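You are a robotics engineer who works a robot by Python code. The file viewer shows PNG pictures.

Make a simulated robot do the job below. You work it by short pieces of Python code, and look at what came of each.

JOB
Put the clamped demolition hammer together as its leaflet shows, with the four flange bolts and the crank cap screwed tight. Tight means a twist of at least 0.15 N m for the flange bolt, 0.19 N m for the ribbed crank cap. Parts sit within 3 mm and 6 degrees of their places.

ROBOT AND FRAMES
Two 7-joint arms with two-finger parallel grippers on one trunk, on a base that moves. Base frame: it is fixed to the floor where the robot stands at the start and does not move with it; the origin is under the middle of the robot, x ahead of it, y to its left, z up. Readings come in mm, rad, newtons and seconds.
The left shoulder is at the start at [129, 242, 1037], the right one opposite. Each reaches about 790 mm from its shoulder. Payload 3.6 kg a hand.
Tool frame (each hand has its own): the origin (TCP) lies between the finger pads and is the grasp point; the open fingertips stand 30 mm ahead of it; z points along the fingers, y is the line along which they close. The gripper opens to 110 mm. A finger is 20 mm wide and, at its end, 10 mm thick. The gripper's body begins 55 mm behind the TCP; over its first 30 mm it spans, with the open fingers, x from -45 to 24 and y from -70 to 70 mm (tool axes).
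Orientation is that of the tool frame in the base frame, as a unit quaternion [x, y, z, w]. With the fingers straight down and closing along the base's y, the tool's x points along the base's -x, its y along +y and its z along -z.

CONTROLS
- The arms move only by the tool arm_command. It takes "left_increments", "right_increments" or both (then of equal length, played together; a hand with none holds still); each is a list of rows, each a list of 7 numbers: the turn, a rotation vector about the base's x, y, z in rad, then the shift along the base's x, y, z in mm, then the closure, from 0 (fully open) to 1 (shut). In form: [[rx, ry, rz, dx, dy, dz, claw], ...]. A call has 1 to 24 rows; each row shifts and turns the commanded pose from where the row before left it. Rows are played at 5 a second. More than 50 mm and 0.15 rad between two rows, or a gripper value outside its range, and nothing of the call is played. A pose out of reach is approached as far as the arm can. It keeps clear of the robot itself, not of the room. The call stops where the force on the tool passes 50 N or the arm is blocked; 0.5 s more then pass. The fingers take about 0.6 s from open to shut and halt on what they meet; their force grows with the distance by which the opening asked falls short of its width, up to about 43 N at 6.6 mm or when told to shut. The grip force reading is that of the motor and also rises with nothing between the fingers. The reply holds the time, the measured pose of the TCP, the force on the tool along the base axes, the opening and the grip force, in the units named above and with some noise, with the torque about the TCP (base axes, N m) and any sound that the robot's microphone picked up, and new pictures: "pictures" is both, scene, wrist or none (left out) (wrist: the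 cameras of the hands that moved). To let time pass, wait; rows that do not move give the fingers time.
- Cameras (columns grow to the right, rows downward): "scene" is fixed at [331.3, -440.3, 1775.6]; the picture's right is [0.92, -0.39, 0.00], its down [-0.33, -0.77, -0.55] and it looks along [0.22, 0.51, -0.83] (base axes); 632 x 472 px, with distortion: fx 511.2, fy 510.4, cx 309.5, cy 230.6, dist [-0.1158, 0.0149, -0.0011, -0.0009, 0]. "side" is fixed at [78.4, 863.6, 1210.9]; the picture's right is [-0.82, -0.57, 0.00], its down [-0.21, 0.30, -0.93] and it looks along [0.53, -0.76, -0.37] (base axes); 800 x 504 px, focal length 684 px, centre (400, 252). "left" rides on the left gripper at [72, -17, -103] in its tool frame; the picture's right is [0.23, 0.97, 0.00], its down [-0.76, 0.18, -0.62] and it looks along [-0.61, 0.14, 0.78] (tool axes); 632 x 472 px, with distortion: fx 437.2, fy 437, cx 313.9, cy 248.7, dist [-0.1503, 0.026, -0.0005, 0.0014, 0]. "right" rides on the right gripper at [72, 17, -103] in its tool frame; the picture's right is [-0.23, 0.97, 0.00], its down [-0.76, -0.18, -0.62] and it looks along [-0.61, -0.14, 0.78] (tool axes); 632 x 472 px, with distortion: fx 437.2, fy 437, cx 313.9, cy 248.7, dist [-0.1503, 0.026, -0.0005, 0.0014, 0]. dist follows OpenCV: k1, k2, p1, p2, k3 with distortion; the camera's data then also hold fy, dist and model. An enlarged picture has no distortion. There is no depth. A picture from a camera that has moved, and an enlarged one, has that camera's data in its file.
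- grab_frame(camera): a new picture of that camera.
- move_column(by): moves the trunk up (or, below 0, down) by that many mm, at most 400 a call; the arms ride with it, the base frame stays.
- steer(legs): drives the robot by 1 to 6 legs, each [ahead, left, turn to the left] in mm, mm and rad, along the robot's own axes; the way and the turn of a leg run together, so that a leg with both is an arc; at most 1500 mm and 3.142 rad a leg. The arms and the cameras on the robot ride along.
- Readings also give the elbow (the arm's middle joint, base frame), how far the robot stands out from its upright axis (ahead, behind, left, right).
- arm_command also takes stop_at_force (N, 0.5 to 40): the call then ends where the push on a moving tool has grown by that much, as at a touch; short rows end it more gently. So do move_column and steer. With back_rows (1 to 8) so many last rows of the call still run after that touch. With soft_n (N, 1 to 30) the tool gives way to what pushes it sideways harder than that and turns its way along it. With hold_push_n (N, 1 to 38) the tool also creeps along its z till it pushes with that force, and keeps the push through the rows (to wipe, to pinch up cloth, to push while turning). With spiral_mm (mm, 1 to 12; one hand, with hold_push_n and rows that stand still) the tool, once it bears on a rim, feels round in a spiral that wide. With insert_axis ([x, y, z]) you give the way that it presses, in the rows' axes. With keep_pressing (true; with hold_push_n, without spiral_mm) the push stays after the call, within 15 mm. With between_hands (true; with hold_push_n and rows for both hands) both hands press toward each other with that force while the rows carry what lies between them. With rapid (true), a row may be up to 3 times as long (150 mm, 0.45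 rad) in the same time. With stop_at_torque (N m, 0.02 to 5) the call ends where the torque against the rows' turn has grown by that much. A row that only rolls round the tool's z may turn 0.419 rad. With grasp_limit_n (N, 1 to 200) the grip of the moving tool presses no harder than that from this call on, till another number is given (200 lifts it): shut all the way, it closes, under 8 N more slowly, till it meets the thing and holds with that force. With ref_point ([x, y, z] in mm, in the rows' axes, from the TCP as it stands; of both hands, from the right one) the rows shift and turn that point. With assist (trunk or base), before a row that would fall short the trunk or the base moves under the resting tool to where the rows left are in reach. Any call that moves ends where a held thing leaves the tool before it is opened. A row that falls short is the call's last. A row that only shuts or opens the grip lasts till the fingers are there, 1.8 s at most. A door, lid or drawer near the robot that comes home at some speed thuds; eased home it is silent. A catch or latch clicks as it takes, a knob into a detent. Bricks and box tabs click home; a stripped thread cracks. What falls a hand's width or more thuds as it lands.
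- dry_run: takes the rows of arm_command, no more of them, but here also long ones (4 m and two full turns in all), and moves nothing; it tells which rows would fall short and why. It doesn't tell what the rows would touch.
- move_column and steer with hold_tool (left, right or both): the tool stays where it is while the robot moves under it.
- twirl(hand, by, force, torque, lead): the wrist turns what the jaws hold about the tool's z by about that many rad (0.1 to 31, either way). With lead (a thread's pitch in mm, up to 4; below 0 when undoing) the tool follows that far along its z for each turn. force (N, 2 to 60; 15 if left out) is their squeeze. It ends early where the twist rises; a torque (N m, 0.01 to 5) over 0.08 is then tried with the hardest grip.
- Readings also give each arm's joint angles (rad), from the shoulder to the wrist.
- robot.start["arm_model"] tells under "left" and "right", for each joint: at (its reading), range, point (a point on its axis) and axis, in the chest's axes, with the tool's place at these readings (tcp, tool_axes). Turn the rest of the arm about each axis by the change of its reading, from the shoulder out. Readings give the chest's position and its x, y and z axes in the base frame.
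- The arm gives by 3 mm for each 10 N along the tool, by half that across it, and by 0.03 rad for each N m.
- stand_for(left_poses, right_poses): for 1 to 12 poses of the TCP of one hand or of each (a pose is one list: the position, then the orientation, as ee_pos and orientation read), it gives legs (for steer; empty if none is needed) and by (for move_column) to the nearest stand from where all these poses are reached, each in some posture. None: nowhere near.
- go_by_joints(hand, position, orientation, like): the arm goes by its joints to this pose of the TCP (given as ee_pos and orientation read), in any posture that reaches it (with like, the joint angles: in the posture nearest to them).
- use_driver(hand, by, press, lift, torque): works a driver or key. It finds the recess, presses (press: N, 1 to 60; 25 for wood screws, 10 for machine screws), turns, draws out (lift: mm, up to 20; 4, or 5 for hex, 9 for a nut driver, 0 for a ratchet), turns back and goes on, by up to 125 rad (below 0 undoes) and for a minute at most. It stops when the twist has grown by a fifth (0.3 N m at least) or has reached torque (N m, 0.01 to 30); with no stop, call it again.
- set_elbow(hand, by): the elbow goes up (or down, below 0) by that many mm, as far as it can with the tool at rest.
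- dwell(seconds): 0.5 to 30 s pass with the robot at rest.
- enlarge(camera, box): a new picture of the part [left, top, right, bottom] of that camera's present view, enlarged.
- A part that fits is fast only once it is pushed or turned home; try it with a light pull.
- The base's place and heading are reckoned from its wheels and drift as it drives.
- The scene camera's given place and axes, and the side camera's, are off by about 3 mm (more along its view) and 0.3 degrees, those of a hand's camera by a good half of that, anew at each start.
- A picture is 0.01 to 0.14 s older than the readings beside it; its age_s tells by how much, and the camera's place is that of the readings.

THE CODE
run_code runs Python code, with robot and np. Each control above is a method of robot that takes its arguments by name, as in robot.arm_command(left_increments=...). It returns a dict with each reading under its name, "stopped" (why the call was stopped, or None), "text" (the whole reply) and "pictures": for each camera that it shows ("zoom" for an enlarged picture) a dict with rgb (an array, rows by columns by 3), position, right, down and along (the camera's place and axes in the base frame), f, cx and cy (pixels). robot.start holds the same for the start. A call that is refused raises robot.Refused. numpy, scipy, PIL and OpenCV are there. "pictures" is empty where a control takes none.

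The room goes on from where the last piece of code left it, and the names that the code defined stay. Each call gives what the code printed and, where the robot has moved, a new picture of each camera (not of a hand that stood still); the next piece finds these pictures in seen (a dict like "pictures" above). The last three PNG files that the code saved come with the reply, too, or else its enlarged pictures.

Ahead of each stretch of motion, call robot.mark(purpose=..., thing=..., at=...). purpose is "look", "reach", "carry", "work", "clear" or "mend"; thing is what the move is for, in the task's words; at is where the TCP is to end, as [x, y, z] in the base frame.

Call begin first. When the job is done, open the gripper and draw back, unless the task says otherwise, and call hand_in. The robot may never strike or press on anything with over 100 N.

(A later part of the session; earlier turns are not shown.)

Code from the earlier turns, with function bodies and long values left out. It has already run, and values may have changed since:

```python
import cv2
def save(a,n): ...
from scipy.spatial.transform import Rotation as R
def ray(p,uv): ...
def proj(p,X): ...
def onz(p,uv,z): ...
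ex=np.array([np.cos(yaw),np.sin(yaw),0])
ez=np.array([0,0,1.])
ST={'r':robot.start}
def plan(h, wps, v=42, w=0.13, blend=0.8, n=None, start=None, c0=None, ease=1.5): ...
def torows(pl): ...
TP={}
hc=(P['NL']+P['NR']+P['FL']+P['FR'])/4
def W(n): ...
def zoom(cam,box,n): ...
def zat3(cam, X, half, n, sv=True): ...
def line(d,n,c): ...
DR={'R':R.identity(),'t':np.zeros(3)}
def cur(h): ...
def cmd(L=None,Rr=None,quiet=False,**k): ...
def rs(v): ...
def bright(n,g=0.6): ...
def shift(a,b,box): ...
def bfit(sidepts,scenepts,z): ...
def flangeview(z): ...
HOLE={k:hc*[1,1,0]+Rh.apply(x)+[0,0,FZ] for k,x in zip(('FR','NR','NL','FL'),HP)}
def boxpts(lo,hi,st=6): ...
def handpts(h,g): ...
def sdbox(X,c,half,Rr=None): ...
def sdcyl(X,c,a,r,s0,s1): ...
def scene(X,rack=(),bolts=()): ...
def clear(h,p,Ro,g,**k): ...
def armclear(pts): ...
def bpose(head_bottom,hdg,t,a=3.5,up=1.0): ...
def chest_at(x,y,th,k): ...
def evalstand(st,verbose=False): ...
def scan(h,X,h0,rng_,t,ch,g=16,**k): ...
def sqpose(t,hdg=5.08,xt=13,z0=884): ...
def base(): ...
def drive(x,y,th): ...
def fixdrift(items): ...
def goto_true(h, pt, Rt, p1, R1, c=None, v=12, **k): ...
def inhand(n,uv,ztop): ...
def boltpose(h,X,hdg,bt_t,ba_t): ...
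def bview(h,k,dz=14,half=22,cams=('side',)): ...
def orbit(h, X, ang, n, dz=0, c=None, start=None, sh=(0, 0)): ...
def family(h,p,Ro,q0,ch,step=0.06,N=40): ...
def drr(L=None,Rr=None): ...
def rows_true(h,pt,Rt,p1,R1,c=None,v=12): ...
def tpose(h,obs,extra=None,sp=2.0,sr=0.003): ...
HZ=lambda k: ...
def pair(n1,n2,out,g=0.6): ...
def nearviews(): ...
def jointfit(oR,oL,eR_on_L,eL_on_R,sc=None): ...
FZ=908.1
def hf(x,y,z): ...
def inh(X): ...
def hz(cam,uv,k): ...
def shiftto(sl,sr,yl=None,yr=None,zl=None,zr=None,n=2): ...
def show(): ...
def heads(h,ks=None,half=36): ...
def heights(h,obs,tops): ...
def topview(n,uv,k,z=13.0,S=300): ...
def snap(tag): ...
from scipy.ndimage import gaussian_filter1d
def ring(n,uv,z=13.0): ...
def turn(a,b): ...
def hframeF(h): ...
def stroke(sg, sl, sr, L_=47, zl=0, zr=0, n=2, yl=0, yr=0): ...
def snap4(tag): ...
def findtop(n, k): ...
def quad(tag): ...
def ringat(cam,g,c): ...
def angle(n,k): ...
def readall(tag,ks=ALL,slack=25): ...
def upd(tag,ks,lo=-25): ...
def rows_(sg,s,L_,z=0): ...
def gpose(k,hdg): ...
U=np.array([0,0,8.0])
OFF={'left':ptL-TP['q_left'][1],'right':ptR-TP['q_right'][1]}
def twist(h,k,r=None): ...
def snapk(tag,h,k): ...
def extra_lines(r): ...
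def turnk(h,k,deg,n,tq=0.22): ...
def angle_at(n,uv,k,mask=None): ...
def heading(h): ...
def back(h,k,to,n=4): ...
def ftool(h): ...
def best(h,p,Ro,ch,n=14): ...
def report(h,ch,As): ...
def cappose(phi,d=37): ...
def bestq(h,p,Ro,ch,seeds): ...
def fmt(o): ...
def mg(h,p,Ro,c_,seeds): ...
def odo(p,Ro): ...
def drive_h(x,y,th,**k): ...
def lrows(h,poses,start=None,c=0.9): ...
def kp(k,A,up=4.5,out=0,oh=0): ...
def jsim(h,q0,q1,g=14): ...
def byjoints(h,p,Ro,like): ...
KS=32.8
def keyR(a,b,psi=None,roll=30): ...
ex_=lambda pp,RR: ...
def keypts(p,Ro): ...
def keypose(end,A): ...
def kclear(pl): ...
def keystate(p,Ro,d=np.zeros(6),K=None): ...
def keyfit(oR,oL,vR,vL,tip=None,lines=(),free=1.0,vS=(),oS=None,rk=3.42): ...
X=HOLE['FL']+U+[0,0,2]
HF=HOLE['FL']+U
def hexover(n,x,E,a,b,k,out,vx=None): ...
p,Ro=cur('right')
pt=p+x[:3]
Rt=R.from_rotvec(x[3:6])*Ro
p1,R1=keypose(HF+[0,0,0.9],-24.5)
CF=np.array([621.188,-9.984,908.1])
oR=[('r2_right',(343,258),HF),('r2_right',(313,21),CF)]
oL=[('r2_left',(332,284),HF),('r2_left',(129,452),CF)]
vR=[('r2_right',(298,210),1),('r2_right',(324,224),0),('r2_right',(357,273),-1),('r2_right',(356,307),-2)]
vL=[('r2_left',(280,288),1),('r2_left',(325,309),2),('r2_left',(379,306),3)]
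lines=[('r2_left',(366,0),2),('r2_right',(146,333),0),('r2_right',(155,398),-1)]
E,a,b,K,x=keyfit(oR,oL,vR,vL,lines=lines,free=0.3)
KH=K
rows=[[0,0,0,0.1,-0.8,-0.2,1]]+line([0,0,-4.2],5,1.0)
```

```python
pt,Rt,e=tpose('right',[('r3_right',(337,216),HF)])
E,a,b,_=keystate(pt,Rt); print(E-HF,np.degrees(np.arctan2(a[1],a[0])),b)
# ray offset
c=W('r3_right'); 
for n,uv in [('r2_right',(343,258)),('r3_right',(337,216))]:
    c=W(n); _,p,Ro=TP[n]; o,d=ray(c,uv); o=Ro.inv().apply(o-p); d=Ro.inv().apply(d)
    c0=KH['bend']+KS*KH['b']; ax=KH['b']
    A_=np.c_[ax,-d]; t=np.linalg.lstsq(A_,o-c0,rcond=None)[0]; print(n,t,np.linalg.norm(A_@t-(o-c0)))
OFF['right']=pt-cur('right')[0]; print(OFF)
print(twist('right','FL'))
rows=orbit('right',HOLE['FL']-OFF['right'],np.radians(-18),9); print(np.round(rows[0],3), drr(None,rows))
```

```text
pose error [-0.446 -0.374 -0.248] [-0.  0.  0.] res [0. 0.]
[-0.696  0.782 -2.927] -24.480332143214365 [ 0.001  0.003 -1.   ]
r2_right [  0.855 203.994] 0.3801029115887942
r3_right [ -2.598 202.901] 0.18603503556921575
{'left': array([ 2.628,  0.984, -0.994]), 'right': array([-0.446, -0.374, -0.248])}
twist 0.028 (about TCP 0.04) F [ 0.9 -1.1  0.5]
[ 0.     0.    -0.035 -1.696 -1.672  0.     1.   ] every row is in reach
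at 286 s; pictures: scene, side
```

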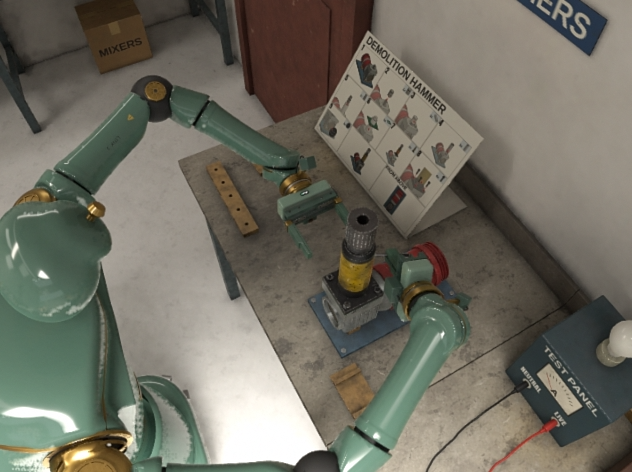

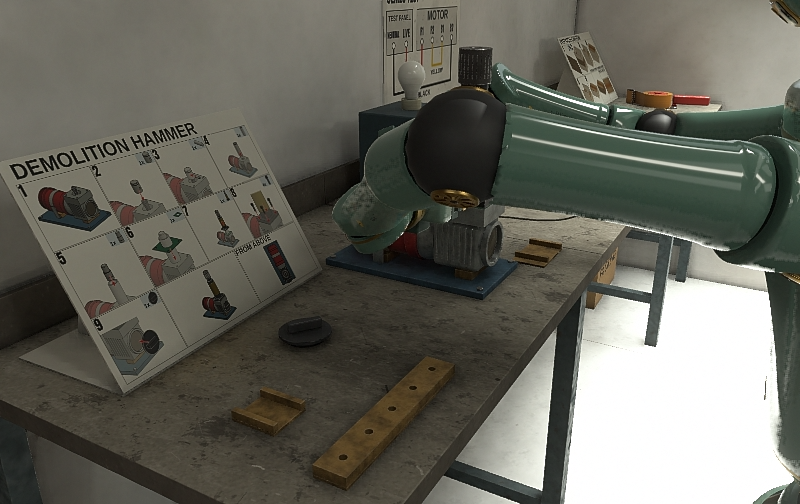

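```python
def keyend_off():
    return cur('right')[1].apply(KH['bend']+KS*KH['b'])
def ktw(r=None):
    r=r or ST['r']; F=DR['R'].apply(r['right_wrist_force']); Tq=DR['R'].apply(r['right_ft_torque']); v=keyend_off()/1000
    return 'twist %.3f (about TCP %.2f) F %s'%((Tq-np.cross(v,F))[2],Tq[2],F.round(1))
def kA():
    a=cur('right')[1].apply(KH['a']); return np.degrees(np.arctan2(a[1],a[0]))
print(ktw(),kA())
p,Ro=cur('right'); rows=orbit('right',p+keyend_off(),np.radians(-16),8)
rows[0][5]=-0.5; rows[1][5]=-0.4
pe=p+np.sum(np.array(rows)[:,3:6],0)
robot.mark(purpose='work',thing='flange bolt (far left), tighten with the hex key',at=[float(v) for v in pe])
r=cmd(Rr=rows,stop_at_force=8,stop_at_torque=0.35)
print(ktw(),kA())
zat3('right',X,30,'r4_right'); zat3('left',X,30,'r4_left')
bright('r4_right',0.55); bright('r4_left',0.55)
```

```text
twist 0.028 (about TCP 0.04) F [ 0.9 -1.1  0.5] -24.48542103973883
right pos [649.7 -75.4 955.5] z [ 0.32   0.848 -0.423] x [ 0.915 -0.393 -0.095] F [0.8, -0.2, -0.2] T [-0.09, -0.05, 0.0] open 5.2 grip 42.8 j [ 1.56  0.53 -0.99  1.39  2.06 -1.06 -1.79] elb [ 368. -395.  953.]
  t 287.6 stopped: stopped in row 8 (right hand): the force on the tool changed by as much as was asked; the commanded pose now lies on the row's line, as far along as the tool got ["right joints allow a turn about the tool's z of: [5.411, -1.222]"]
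twist 0.038 (about TCP 0.00) F [ 0.8 -0.2 -0.2] -36.12781748787929
at 288 s; pictures: scene, right, side, r4_right.png, r4_left.png
```

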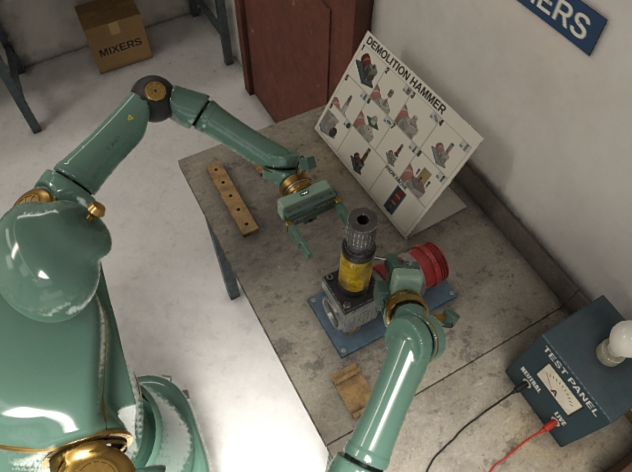

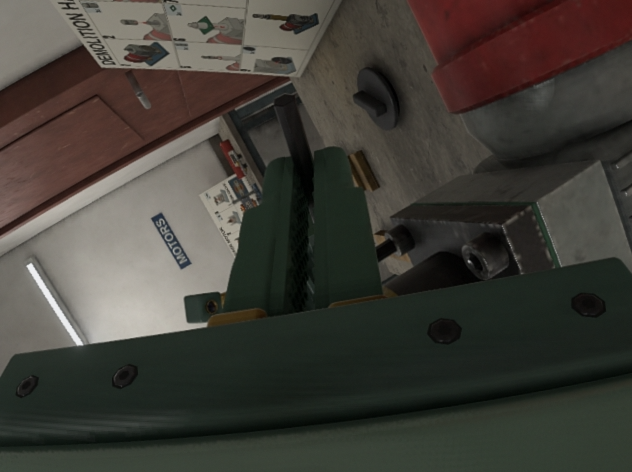

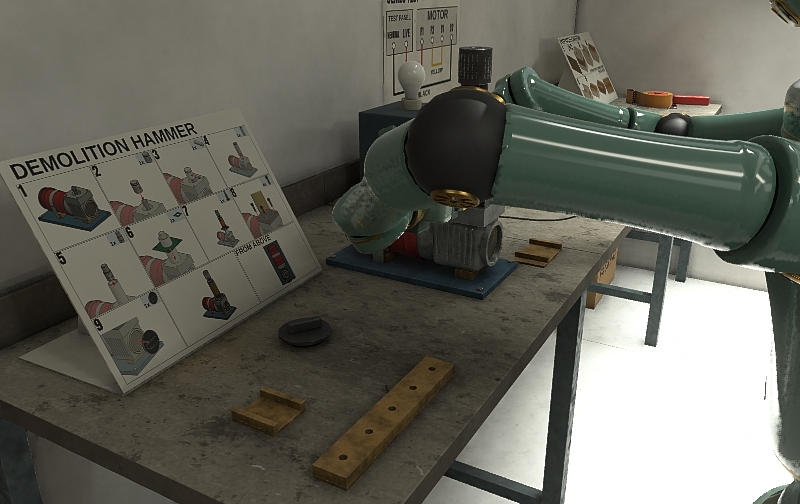

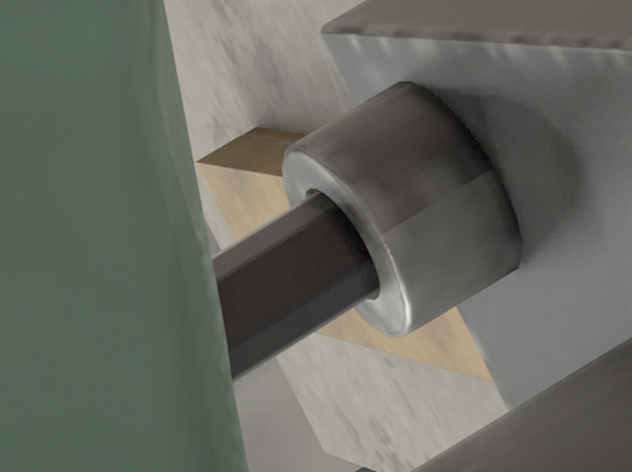

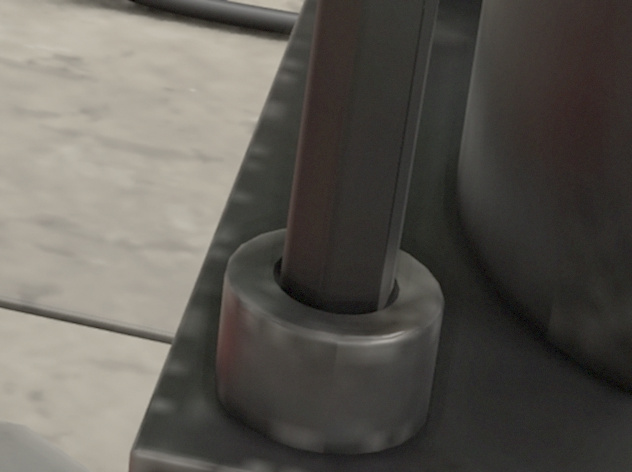

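```python
def unwrap(n,uv,k,z0=1.5,z1=6.5):
    cam=W(n); c=onz(cam,uv,FZ+8); c[2]=FZ; d=cam['position']-c; h0=np.degrees(np.arctan2(d[1],d[0]))
    th=np.arange(np.round(h0)-70,np.round(h0)+70,0.25); zs=np.linspace(z1,z0,60)
    X=c+6.5*np.stack([np.cos(np.radians(th)),np.sin(np.radians(th)),0*th],1)[None]+zs[:,None,None]*ez
    m=proj(cam,X.reshape(-1,3)).reshape(len(zs),len(th),2).astype(np.float32)
    im=cv2.remap(cam['rgb'],m[...,0],m[...,1],cv2.INTER_CUBIC).astype(float)
    return th,im
def seam(n,uv,k):
    th,im=unwrap(n,uv,k); g=np.log(im.mean(2)+3).mean(0); d=gaussian_filter1d(g,5,order=1)-gaussian_filter1d(g,25,order=1)
    from scipy.signal import find_peaks
    pk,_=find_peaks(np.abs(d)); pk=pk[np.argsort(-np.abs(d[pk]))][:4]
    return [(th[i],round(d[i]*100,2)) for i in pk],im
ims=[]
for n,uv in [('r2_left',(331,284)),('r3_left',(336,284)),('r4_left',(333,285)),('r2_right',(343,258)),('r3_right',(337,216)),('r4_right',(347,241))]:
    s,im=seam(n,uv,'FL'); print(n,s); ims.append(np.clip((im-im.mean())*3+128,0,255))
save(np.vstack(ims).astype(np.uint8),'unw.png')
oR=[('r4_right',(347,241),HF),('r4_right',(322,32),CF)]
oL=[('r4_left',(333,285),HF),('r4_left',(131,452),CF)]
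lines=[('r4_left',(364,0),2),('r4_left',(324,300),2),('r4_left',(424,0),3),('r4_left',(380,300),3),('r4_right',(218,285),0),('r4_right',(335,205),0),('r4_right',(228,348),-1),('r4_right',(366,262),-1)]
E,a,b,K,x=keyfit(oR,oL,[],[],lines=lines,free=0.6); print(E-HF)
```

```text
r2_left [(np.float64(32.75), np.float64(-0.53)), (np.float64(54.5), np.float64(0.2)), (np.float64(93.0), np.float64(-0.16)), (np.float64(166.75), np.float64(0.16))]
r3_left [(np.float64(33.0), np.float64(-0.5)), (np.float64(93.0), np.float64(-0.21)), (np.float64(52.25), np.float64(0.19)), (np.float64(168.0), np.float64(0.17))]
r4_left [(np.float64(31.75), np.float64(-0.7)), (np.float64(40.5), np.float64(-0.36)), (np.float64(166.5), np.float64(0.3)), (np.float64(155.25), np.float64(-0.27))]
r2_right [(np.float64(-67.5), np.float64(-1.51)), (np.float64(8.0), np.float64(0.49)), (np.float64(-71.75), np.float64(0.38)), (np.float64(-63.5), np.float64(0.35))]
r3_right [(np.float64(-68.5), np.float64(-1.55)), (np.float64(4.25), np.float64(0.4)), (np.float64(-72.75), np.float64(0.39)), (np.float64(-62.25), np.float64(0.34))]
r4_right [(np.float64(-75.25), np.float64(-1.72)), (np.float64(-4.75), np.float64(0.61)), (np.float64(-79.0), np.float64(0.44)), (np.float64(-71.5), np.float64(0.42))]
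eR [ 1.514 -1.127 -0.09  -0.001 -0.001 -0.002] eL [ 0.895  1.029  1.116  0.    -0.002 -0.001] key [-0.503  0.005 -0.183  0.014 -0.021 -0.003  0.     0.   ]
res [0.1, 1.5, -0.4, -2.0, 1.5, 0.7, -1.0, -0.6, 0.1, 0.6, -0.2, 0.2, -0.5, 1.5, -0.4, -0.3]
end [611.764 -19.229 912.075] A -35.1 b [ 0.008  0.022 -1.   ]
[-0.393  1.547 -4.025]
at 288 s; pictures: unw.png
```

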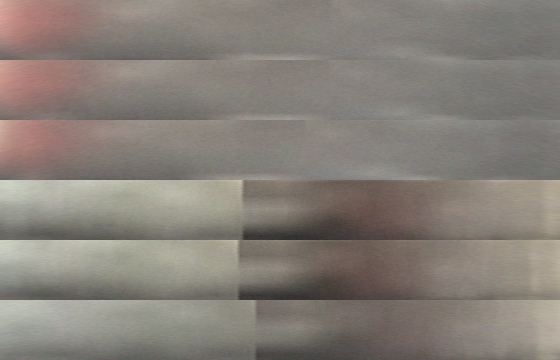

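```python
p,Ro=cur('right'); rows=orbit('right',p+keyend_off(),np.radians(-4),2)
r=cmd(Rr=rows,stop_at_force=14)
print(ktw(),kA())
zat3('right',X,30,'r5_right'); zat3('left',X,30,'r5_left')
bright('r5_right',0.55); bright('r5_left',0.55)
```

```text
right pos [647.3 -77.6 955.1] z [ 0.381  0.822 -0.423] x [ 0.886 -0.455 -0.087] F [6.2, 1.7, -0.1] T [-0.11, -0.1, 0.06] open 5.2 grip 43.1 j [ 1.55  0.57 -1.01  1.47  1.94 -0.98 -1.68] elb [ 362. -407.  951.]
  t 288.3 stopped: None ["right joints allow a turn about the tool's z of: [5.411, -1.396]"]
twist 0.488 (about TCP 0.06) F [ 6.2  1.6 -0.1] -40.07531072754774
at 288 s; pictures: scene, right, side, r5_right.png, r5_left.png
```

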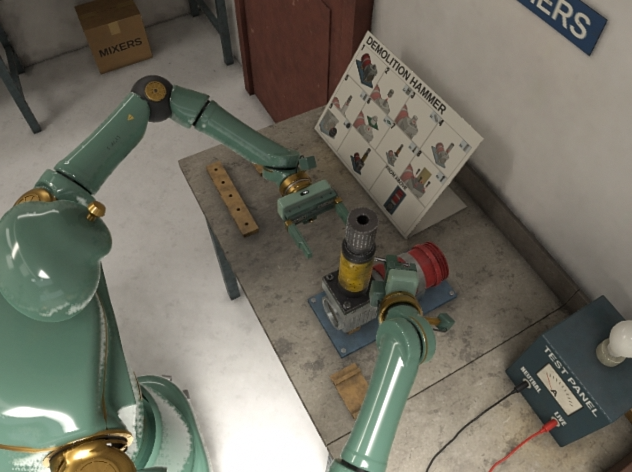

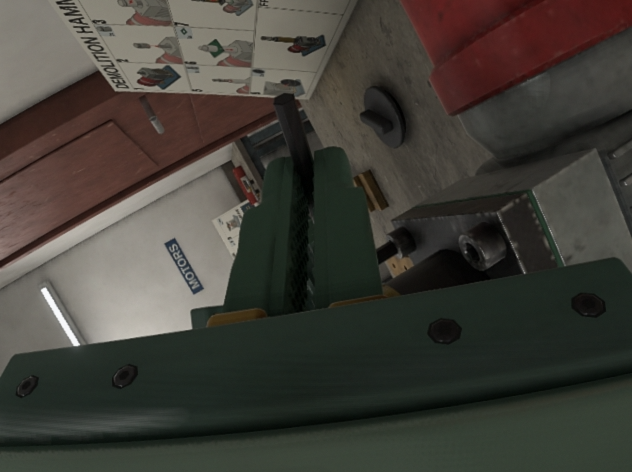

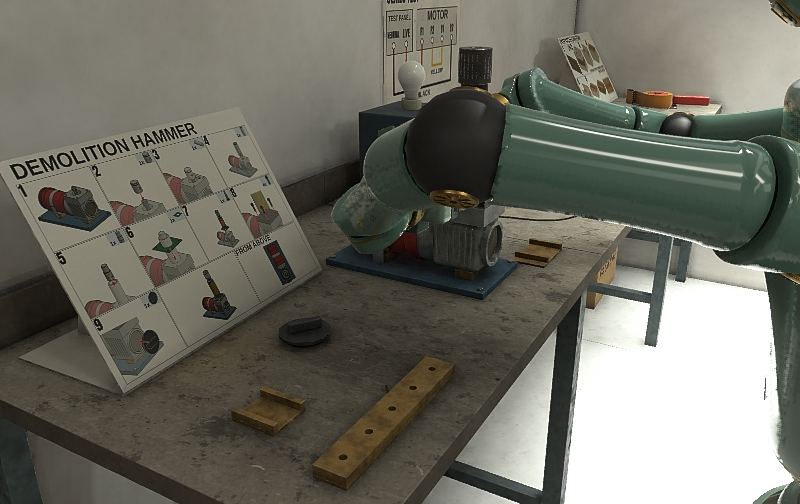

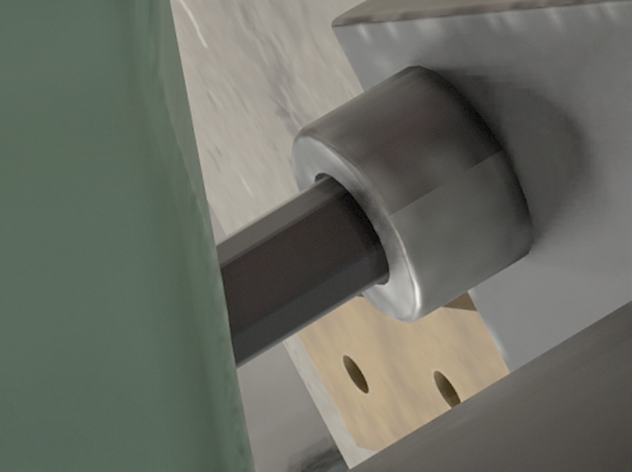

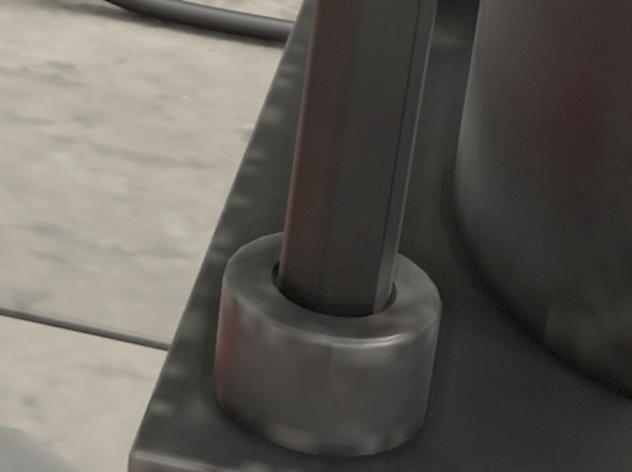

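```python
print(seam('r5_right',(357,229),'FL')[0])
p,Ro=cur('right'); print(kclear(([p+[1.5,-1,0]],[Ro])))
F_,B_=handpts('right',6)
for nm,P in(('fingers',F_),('body',B_)):
    Q=p+[1.5,-1,0]+Ro.apply(P); d=np.hypot(Q[:,0]-hc[0],Q[:,1]-hc[1])-29.3; i=np.argmin(d); print(nm,d[i],P[i],Q[i])
zat3('scene',np.array([620,-70,970.]),50,'s1_scene')
zoom('left',[150,60,450,284],'l1_left')
```

```text
[(np.float64(-75.25), np.float64(-1.65)), (np.float64(-5.25), np.float64(0.69)), (np.float64(-71.25), np.float64(0.46)), (np.float64(-68.0), np.float64(0.41))]
b12/h-1
fingers 28.66447943960871 [-10.     19.     -3.444] [633.577 -83.392 940.281]
body 12.640200819652573 [-45. -18. -55.] [592.671 -97.225 998.482]
at 288 s; pictures: s1_scene.png, l1_left.png
```

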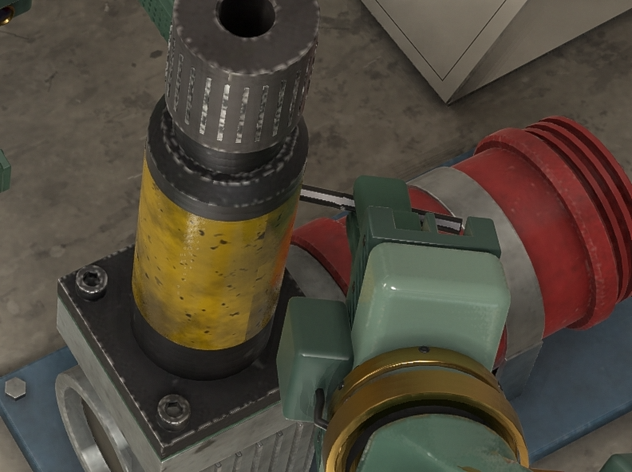

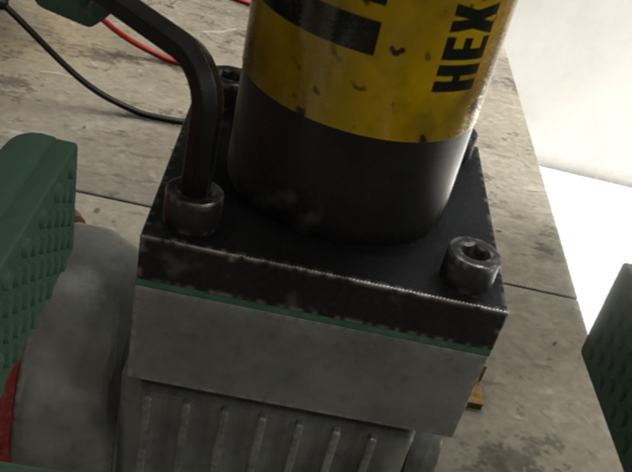

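```python
p,Ro=cur('right'); rows=orbit('right',p+keyend_off(),np.radians(4),2)
rows[1][5]=0.8
rows+=[[0,0,0,0,0,2.5,1],[0,0,0,0,0,3.5,1],[0,0,0,0,0,3.5,1]]
pe=p+np.sum(np.array(rows)[:,3:6],0)
robot.mark(purpose='clear',thing='flange bolt (far left), hex key out of the socket',at=[float(v) for v in pe])
r=cmd(Rr=rows)
print(ktw(),kA())
X=HF+[0,0,4]
zat3('right',X,36,'r6_right'); zat3('left',X,36,'r6_left')
bright('r6_right',0.55); bright('r6_left',0.55)
```

```text
right pos [649.1 -75.3 965.5] z [ 0.32   0.85  -0.419] x [ 0.914 -0.393 -0.099] F [-0.4, 0.3, 0.5] T [-0.01, 0.01, 0.02] open 5.2 grip 42.7 j [ 1.57  0.53 -0.98  1.39  2.06 -1.07 -1.77] elb [ 368. -397.  955.]
  t 289.8 stopped: None ["right joints allow a turn about the tool's z of: [5.236, -1.396]"]
twist 0.009 (about TCP 0.02) F [-0.4  0.3  0.5] -36.16758556042432
at 290 s; pictures: scene, right, side, r6_right.png, r6_left.png
```

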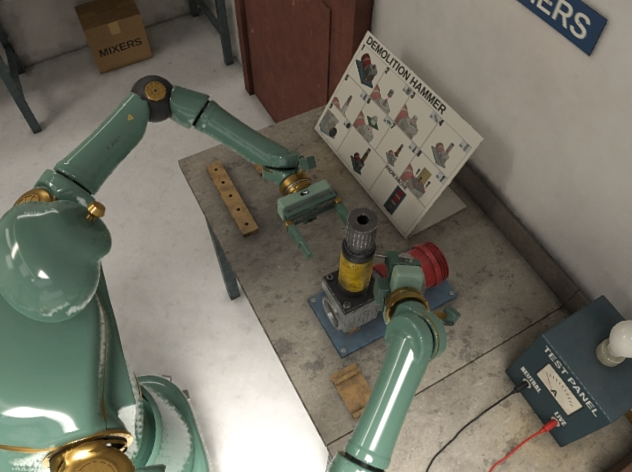

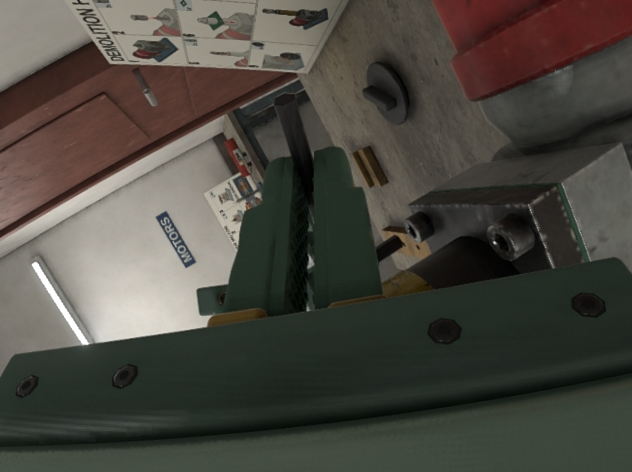

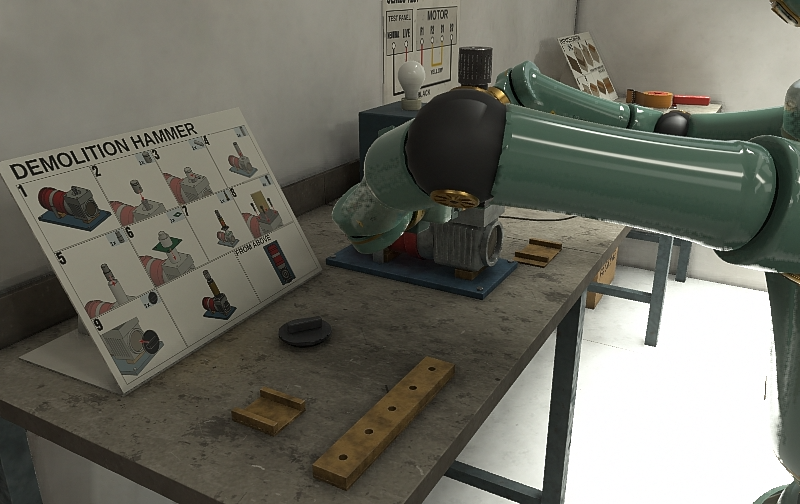

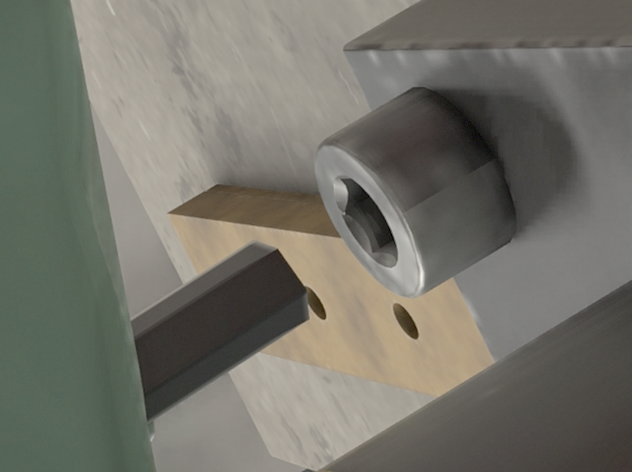

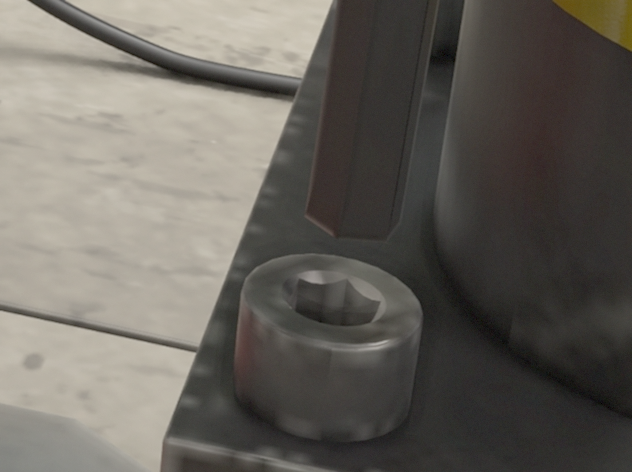

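```python
print(seam('r6_right',(370,219),'FL')[0])
oR=[('r6_right',(370,219),HF),('r6_right',(343,49),CF)]
oL=[('r6_left',(332,298),HF),('r6_left',(165,438),CF)]
vR=[('r6_right',(253,241),1),('r6_right',(277,250),0),('r6_right',(305,287),-1),('r6_right',(308,319),-2)]
vL=[('r6_left',(305,213),1),('r6_left',(336,237),2),('r6_left',(386,239),3),('r6_left',(401,219),4)]
lines=[('r6_left',(376,0),2),('r6_left',(428,0),3),('r6_right',(135,341),0),('r6_right',(143,399),-1)]
E,a,b,K,x=keyfit(oR,oL,vR,vL,lines=lines,free=0.6); print(E-HF); print(K)
hexover('r6_right',x,E,a,b,'FL','o1',28); hexover('r6_left',x,E,a,b,'FL','o2',28)
zat3('right',HOLE['FR']+U,36,'r7_right'); bright('r7_right',0.55)
```

```text
[(np.float64(-76.25), np.float64(-1.81)), (np.float64(-8.0), np.float64(0.54)), (np.float64(-72.5), np.float64(0.51)), (np.float64(-70.25), np.float64(0.5))]
eR [ 1.712 -2.017  1.085 -0.001 -0.001 -0.001] eL [ 1.153  0.666  0.555  0.001 -0.002 -0.002] key [-0.591  0.01  -0.474  0.036 -0.025 -0.013  0.     0.   ]
res [-0.1, 1.2, 0.1, -1.3, 1.4, 0.9, -1.4, -0.9, 0.0, -0.2, 0.1, -0.2, 0.1, 1.0, 0.1, -0.1, 0.1, -0.1, 0.9, -0.7, -0.1, 0.1, -0.4, 0.8, 0.3, 0.5, 0.1, -1.3]
end [611.429 -19.705 923.594] A -34.8 b [ 0.021  0.044 -0.999]
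[-0.729  1.071  7.494]
{'a': array([ 0.976,  0.004, -0.217]), 'b': array([0.099, 0.881, 0.464]), 'bend': array([-57.745,  -0.62 ,  39.135])}
at 290 s; pictures: o1.png, o2.png, r7_right.png
```

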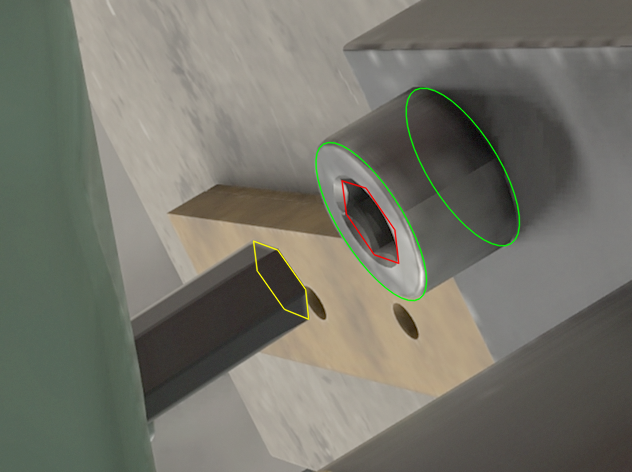

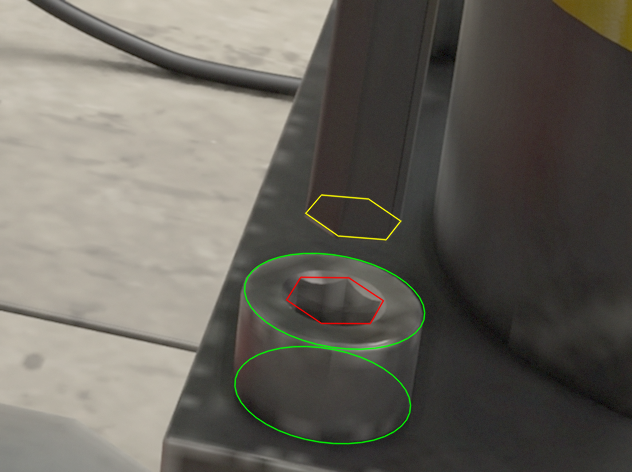

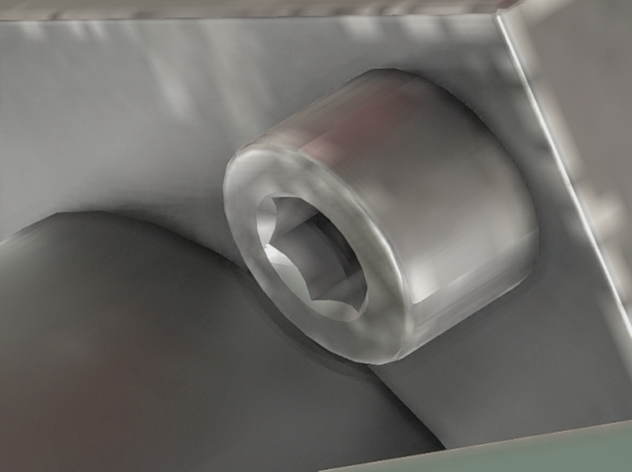

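```python
KH=K
def vheads(n,uvc,uvs,dz=0.45):
    c=W(n); C=onz(c,uvc,FZ+8); out=[]
    for uv in uvs:
        P=onz(c,uv,FZ+8-dz)-C; out.append((round(np.degrees(np.arctan2(P[1],P[0]))%60,1),round(np.hypot(*P[:2]),2)))
    return out
print(vheads('r7_right',(317,256),[(277,198),(270,244),(311,299),(361,312)]))
print(vheads('r6_left',(332,298),[(299,279),(347,279),(381,301)]))
p,Ro=cur('right'); pt=p+x[:3]; Rt=R.from_rotvec(x[3:6])*Ro
off=x[:3].copy()
def wpk(end,A):
    p1,R1=keypose(end,A); return (p1-off,R1,None)
wps=[wpk(HOLE['FL']*0.7+HOLE['FR']*0.3+9*ex+[0,0,17],-33),wpk(HOLE['FL']*0.3+HOLE['FR']*0.7+9*ex+[0,0,17],-31),wpk(HOLE['FR']+[0,0,13.0],-30)]
pl=plan('right',wps,v=16,w=0.06)
print(len(pl[0])); print(kclear((pl[0]+off,pl[1])))
for i in range(len(pl[0])): print(inh(keystate(pl[0][i]+off,pl[1][i])[0]).round(1))
rows=torows(pl); print(drr(None,rows))
```

```text
[(np.float64(37.9), np.float64(3.55)), (np.float64(34.2), np.float64(4.34)), (np.float64(21.7), np.float64(4.26)), (np.float64(18.2), np.float64(3.54))]
[(np.float64(23.8), np.float64(3.66)), (np.float64(27.1), np.float64(3.94)), (np.float64(34.0), np.float64(3.84))]
7
b16/h12 b21/b12 b34/b10 b50/b10 h49/b10 h48/h10 h48/h9
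[32.3 34.2 15.6]
[34.4 29.6 15.9]
[39.7 16.5 16.6]
[42.   0.5 17. ]
[ 40.1 -15.4  16.1]
[ 35.1 -28.5  13.9]
[ 33.  -33.1  13. ]
every row is in reach
at 290 s; pictures: scene, side
```

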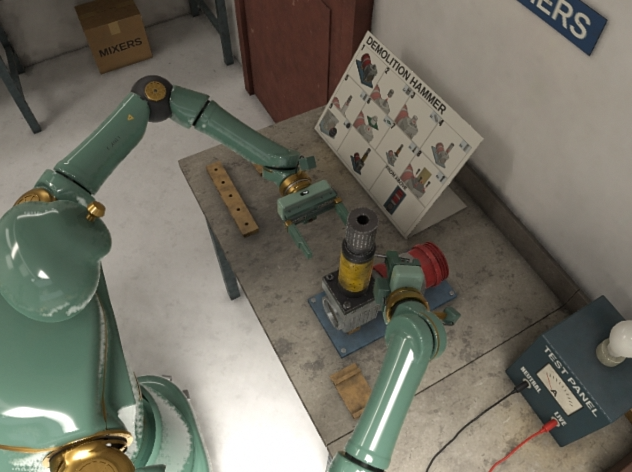

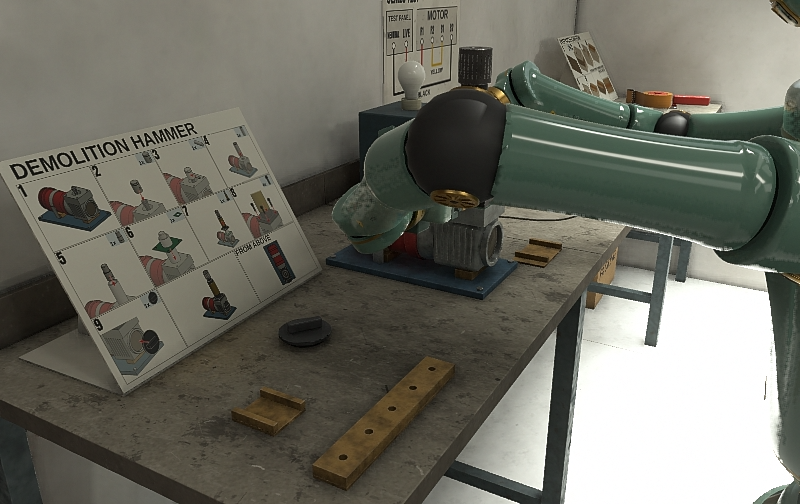

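```python
wps[-1]=wpk(HOLE['FR']+[0,0,12.0],-31)
pl=plan('right',wps,v=16,w=0.06); rows=torows(pl)
robot.mark(purpose='reach',thing='flange bolt (far right) with the hex key',at=[float(v) for v in pl[0][-1]])
r=cmd(Rr=rows)
HF=HOLE['FR']+U; X=HF+[0,0,2]
zat3('right',X,30,'r1_right'); zat3('left',X,30,'r1_left'); zat3('scene',X,20,'r1_scene')
bright('r1_right',0.55); bright('r1_left',0.55); bright('r1_scene',0.55)
```

```text
right pos [ 659.7 -138.2  964.7] z [ 0.264  0.847 -0.461] x [ 0.935 -0.343 -0.095] F [0.0, 0.6, 0.3] T [-0.02, -0.02, 0.03] open 5.2 grip 42.9 j [ 1.58  0.58 -0.92  1.25  2.26 -1.3  -1.9 ] elb [ 366. -409.  963.]
  t 291.4 stopped: None ["right joints allow a turn about the tool's z of: [5.236, -1.222]"]
at 291 s; pictures: scene, right, side, r1_right.png, r1_left.png, r1_scene.png
```

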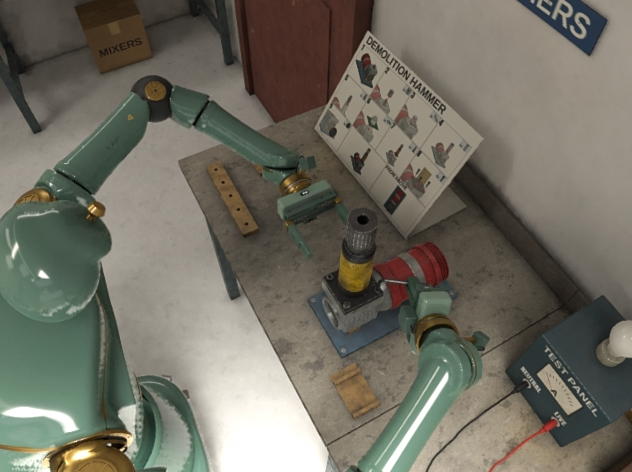

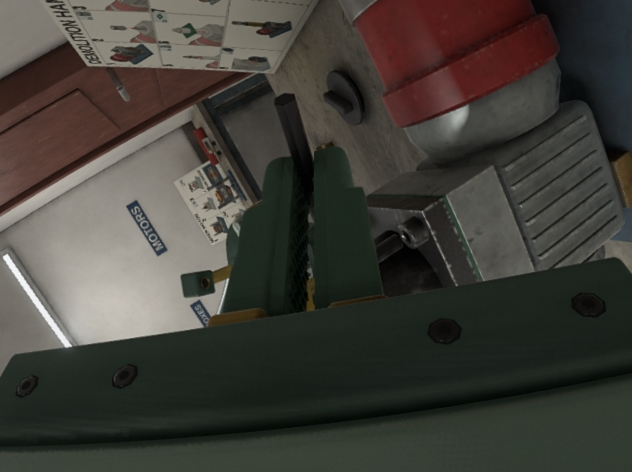

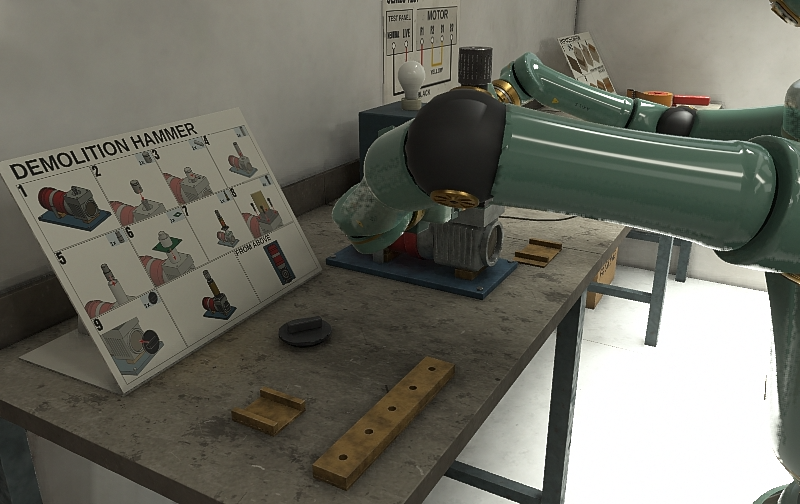

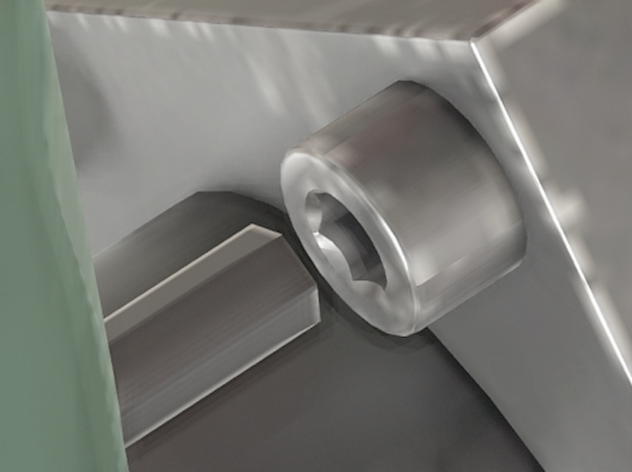

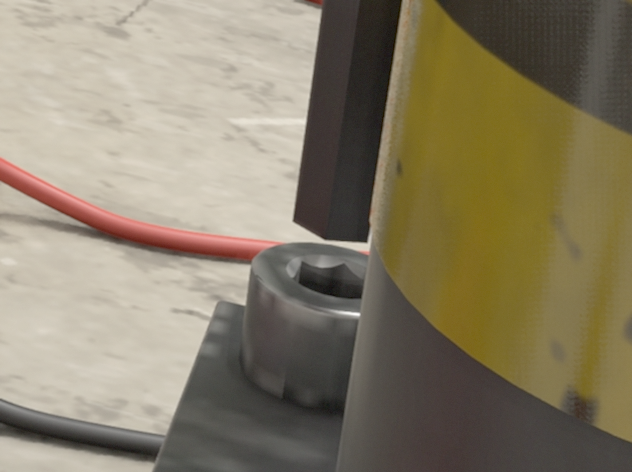

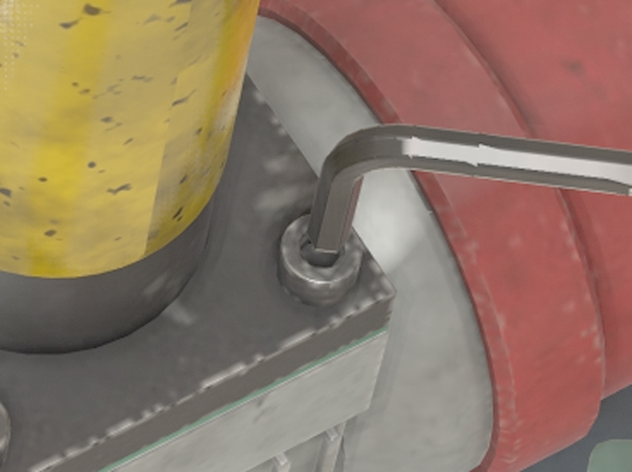

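```python
oR=[('r1_right',(349,242),HF)]
oL=[('r1_left',(333,279),HF)]
oS=[('r1_scene',(321,247),HF)]
vR=[('r1_right',(252,224),1),('r1_right',(283,234),0),('r1_right',(317,285),-1),('r1_right',(319,320),-2)]
vL=[('r1_left',(293,219),1),('r1_left',(327,239),2)]
vS=[('r1_scene',(314,250),-2),('r1_scene',(336,253),-1)]
lines=[('r1_left',(361,0),2),('r1_left',(323,0),1),('r1_right',(109,344),0),('r1_right',(104,321),1),('r1_right',(126,445),-2)]
E,a,b,K,x=keyfit(oR,oL,vR,vL,lines=lines,free=0.2,vS=vS,oS=oS); print(E-HF); print(K)
hexover('r1_right',x,E,a,b,'FR','o1',29); hexover('r1_left',x,E,a,b,'FR','o2',29)
print(vheads('r1_right',(349,242),[(321,193),(317,231),(352,281),(384,290)]))
print(vheads('r1_left',(333,279),[(301,263),(343,263)]))
```

```text
eR [ 2.008 -1.718  0.571  0.    -0.     0.   ] eL [ 1.076 -0.313  0.171 -0.    -0.     0.   ] key [ 0.057 -0.001  0.019 -0.002  0.001  0.001  0.015  0.025]
res [-0.7, -0.7, 0.3, -0.1, -0.3, 0.7, 0.5, 0.3, -0.2, 0.6, -0.2, -0.5, 0.4, -0.1, 0.3, 0.3, -0.8, -0.3, 0.5, -0.2, -0.2, -0.5, 0.1, -0.4, 0.8, -0.2, 0.2]
end [618.447 -86.723 920.439] A -31.4 b [ 0.004 -0.001 -1.   ]
[ 0.436 -0.107  4.339]
{'a': array([ 0.976,  0.005, -0.218]), 'b': array([0.099, 0.882, 0.462]), 'bend': array([-57.674,  -0.642,  39.213])}
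[(np.float64(33.9), np.float64(3.36)), (np.float64(35.3), np.float64(4.78)), (np.float64(20.5), np.float64(4.75)), (np.float64(12.5), np.float64(3.57))]
[(np.float64(22.0), np.float64(3.84)), (np.float64(31.3), np.float64(4.51))]
at 291 s; pictures: o1.png, o2.png
```

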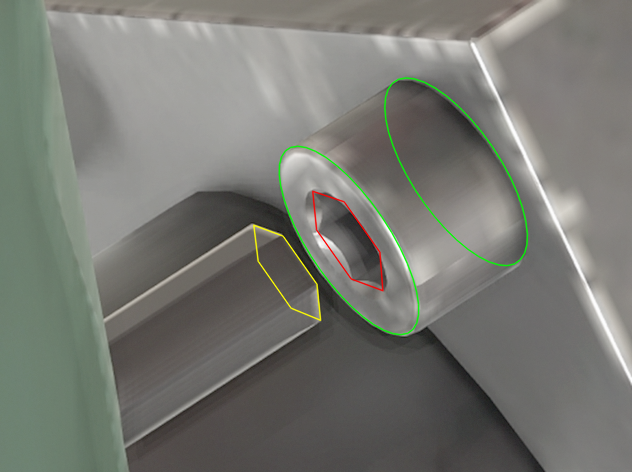

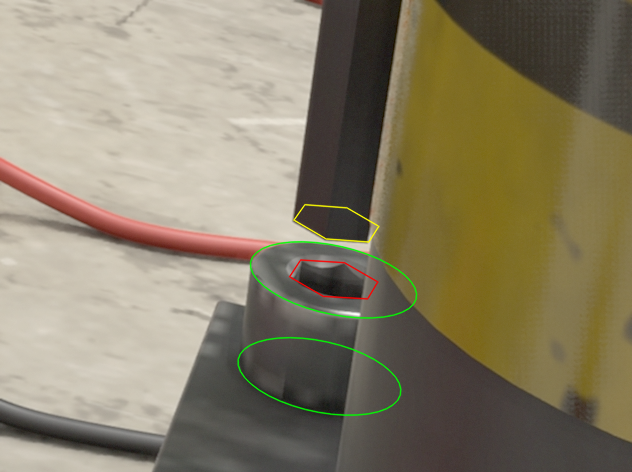

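```python
KH=K
p,Ro=cur('right')
rows=orbit('right',p+keyend_off(),np.radians(-1),2,dz=-3.4,sh=(-0.4,0.1))+line([0,0,-4.6],4,1.0)
r=cmd(Rr=rows,stop_at_force=3)
print(ktw(),kA())
zat3('right',X,30,'r3_right'); zat3('left',X,30,'r3_left')
bright('r3_right',0.55); bright('r3_left',0.55)
```

```text
right pos [ 659.5 -138.6  956.9] z [ 0.275  0.842 -0.464] x [ 0.93  -0.355 -0.093] F [-2.3, 0.6, -0.2] T [-0.01, 0.08, 0.08] open 5.2 grip 42.5 j [ 1.57  0.59 -0.94  1.27  2.25 -1.26 -1.91] elb [ 358. -412.  962.]
  t 294.0 stopped: stopped in row 6 (right hand): the force on the tool changed by as much as was asked; the commanded pose now lies on the row's line, as far along as the tool got ["right joints allow a turn about the tool's z of: [5.236, -1.222]"]
twist -0.017 (about TCP 0.08) F [-2.3  0.6 -0.2] -32.17788009392557
at 294 s; pictures: scene, right, side, r3_right.png, r3_left.png
```

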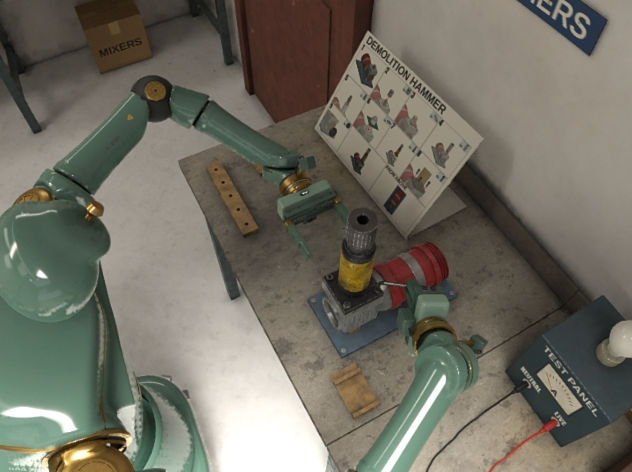

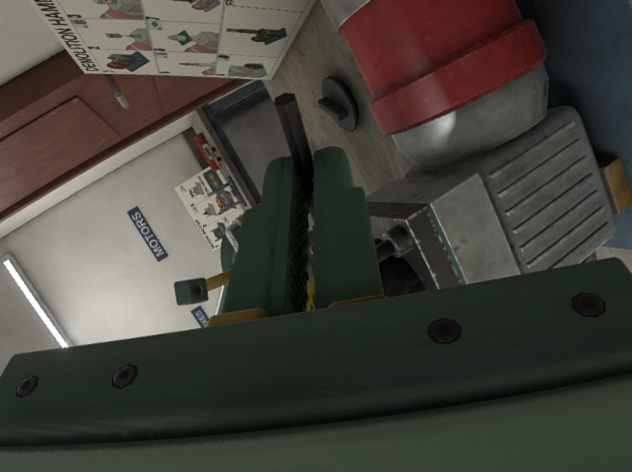

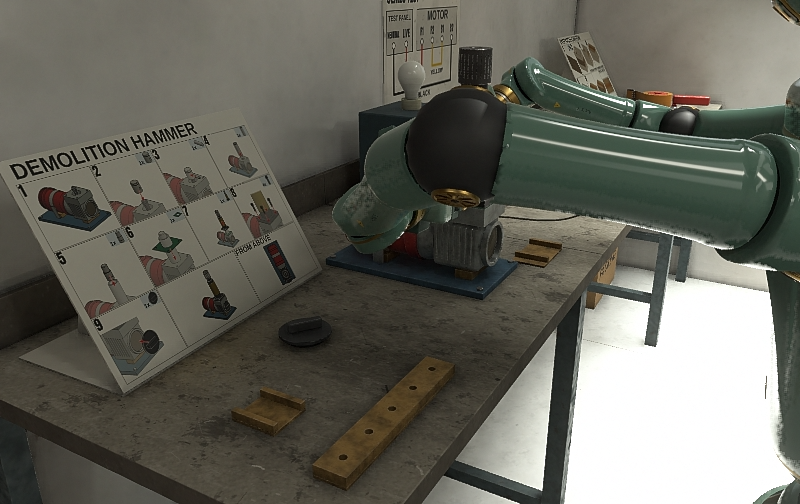

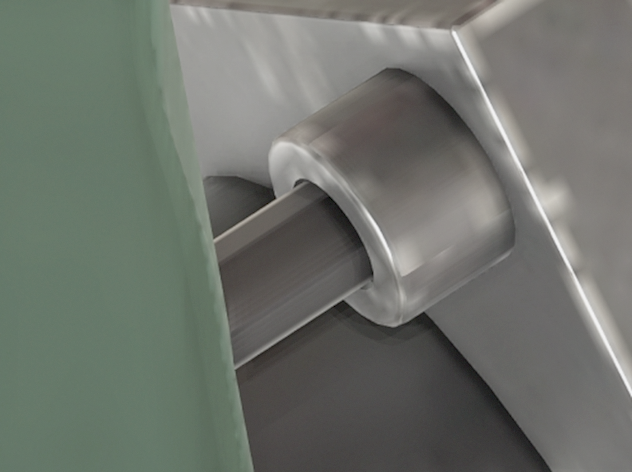

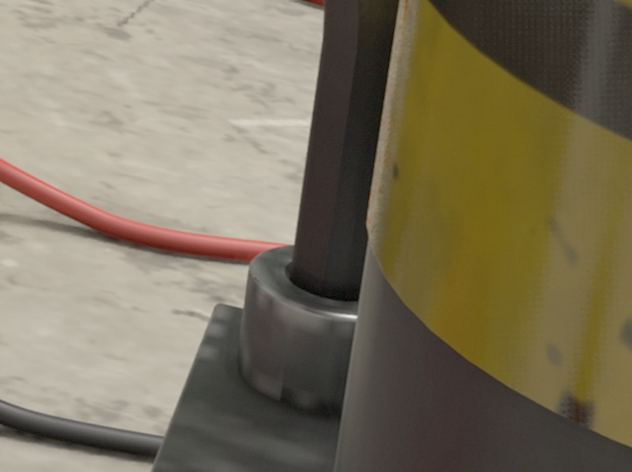

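```python
def depth(n,uv):
    c=W(n); _,p,Ro=TP[n]; o,d=ray(c,uv); o=Ro.inv().apply(o-p); d=Ro.inv().apply(d)
    c0=KH['bend']+KS*KH['b']; A_=np.c_[KH['b'],-d]; t=np.linalg.lstsq(A_,o-c0,rcond=None)[0]; return -t[0],np.linalg.norm(A_@t-(o-c0))
print(depth('r3_right',(337,232)))
def simrows(h,rows,off=np.zeros(3)):
    p,Ro=cur(h); P=[p+off];Q=[Ro]
    for w_ in rows: P.append(P[-1]+w_[3:6]); Q.append(R.from_rotvec(w_[:3])*Q[-1])
    return P,Q
p,Ro=cur('right'); off=HOLE['FR']+[0,0,4.6]-(p+keyend_off()); print(off)
rows=orbit('right',p+keyend_off(),np.radians(-28),12,dz=-0.5,sh=(-0.5,0.1))
print(kclear(simrows('right',rows,off))); print(drr(None,rows))
print(seam('r3_left',(332,280),'FR')[0])
```

```text
(np.float64(4.41242142097278), np.float64(0.017595899973691747))
[ 1.05  -1.625  0.837]
h42/h1 h42/h1 h42/h1 h42/h1 h42/h1 h42/h1 h43/h1 h43/h1 h43/h1 h43/h1 h43/h1 h44/h1 h44/h1
every row is in reach
[(np.float64(118.5), np.float64(8.16)), (np.float64(122.0), np.float64(-1.72)), (np.float64(115.0), np.float64(-1.43)), (np.float64(111.25), np.float64(-1.25))]
at 294 s; pictures: scene, side
```

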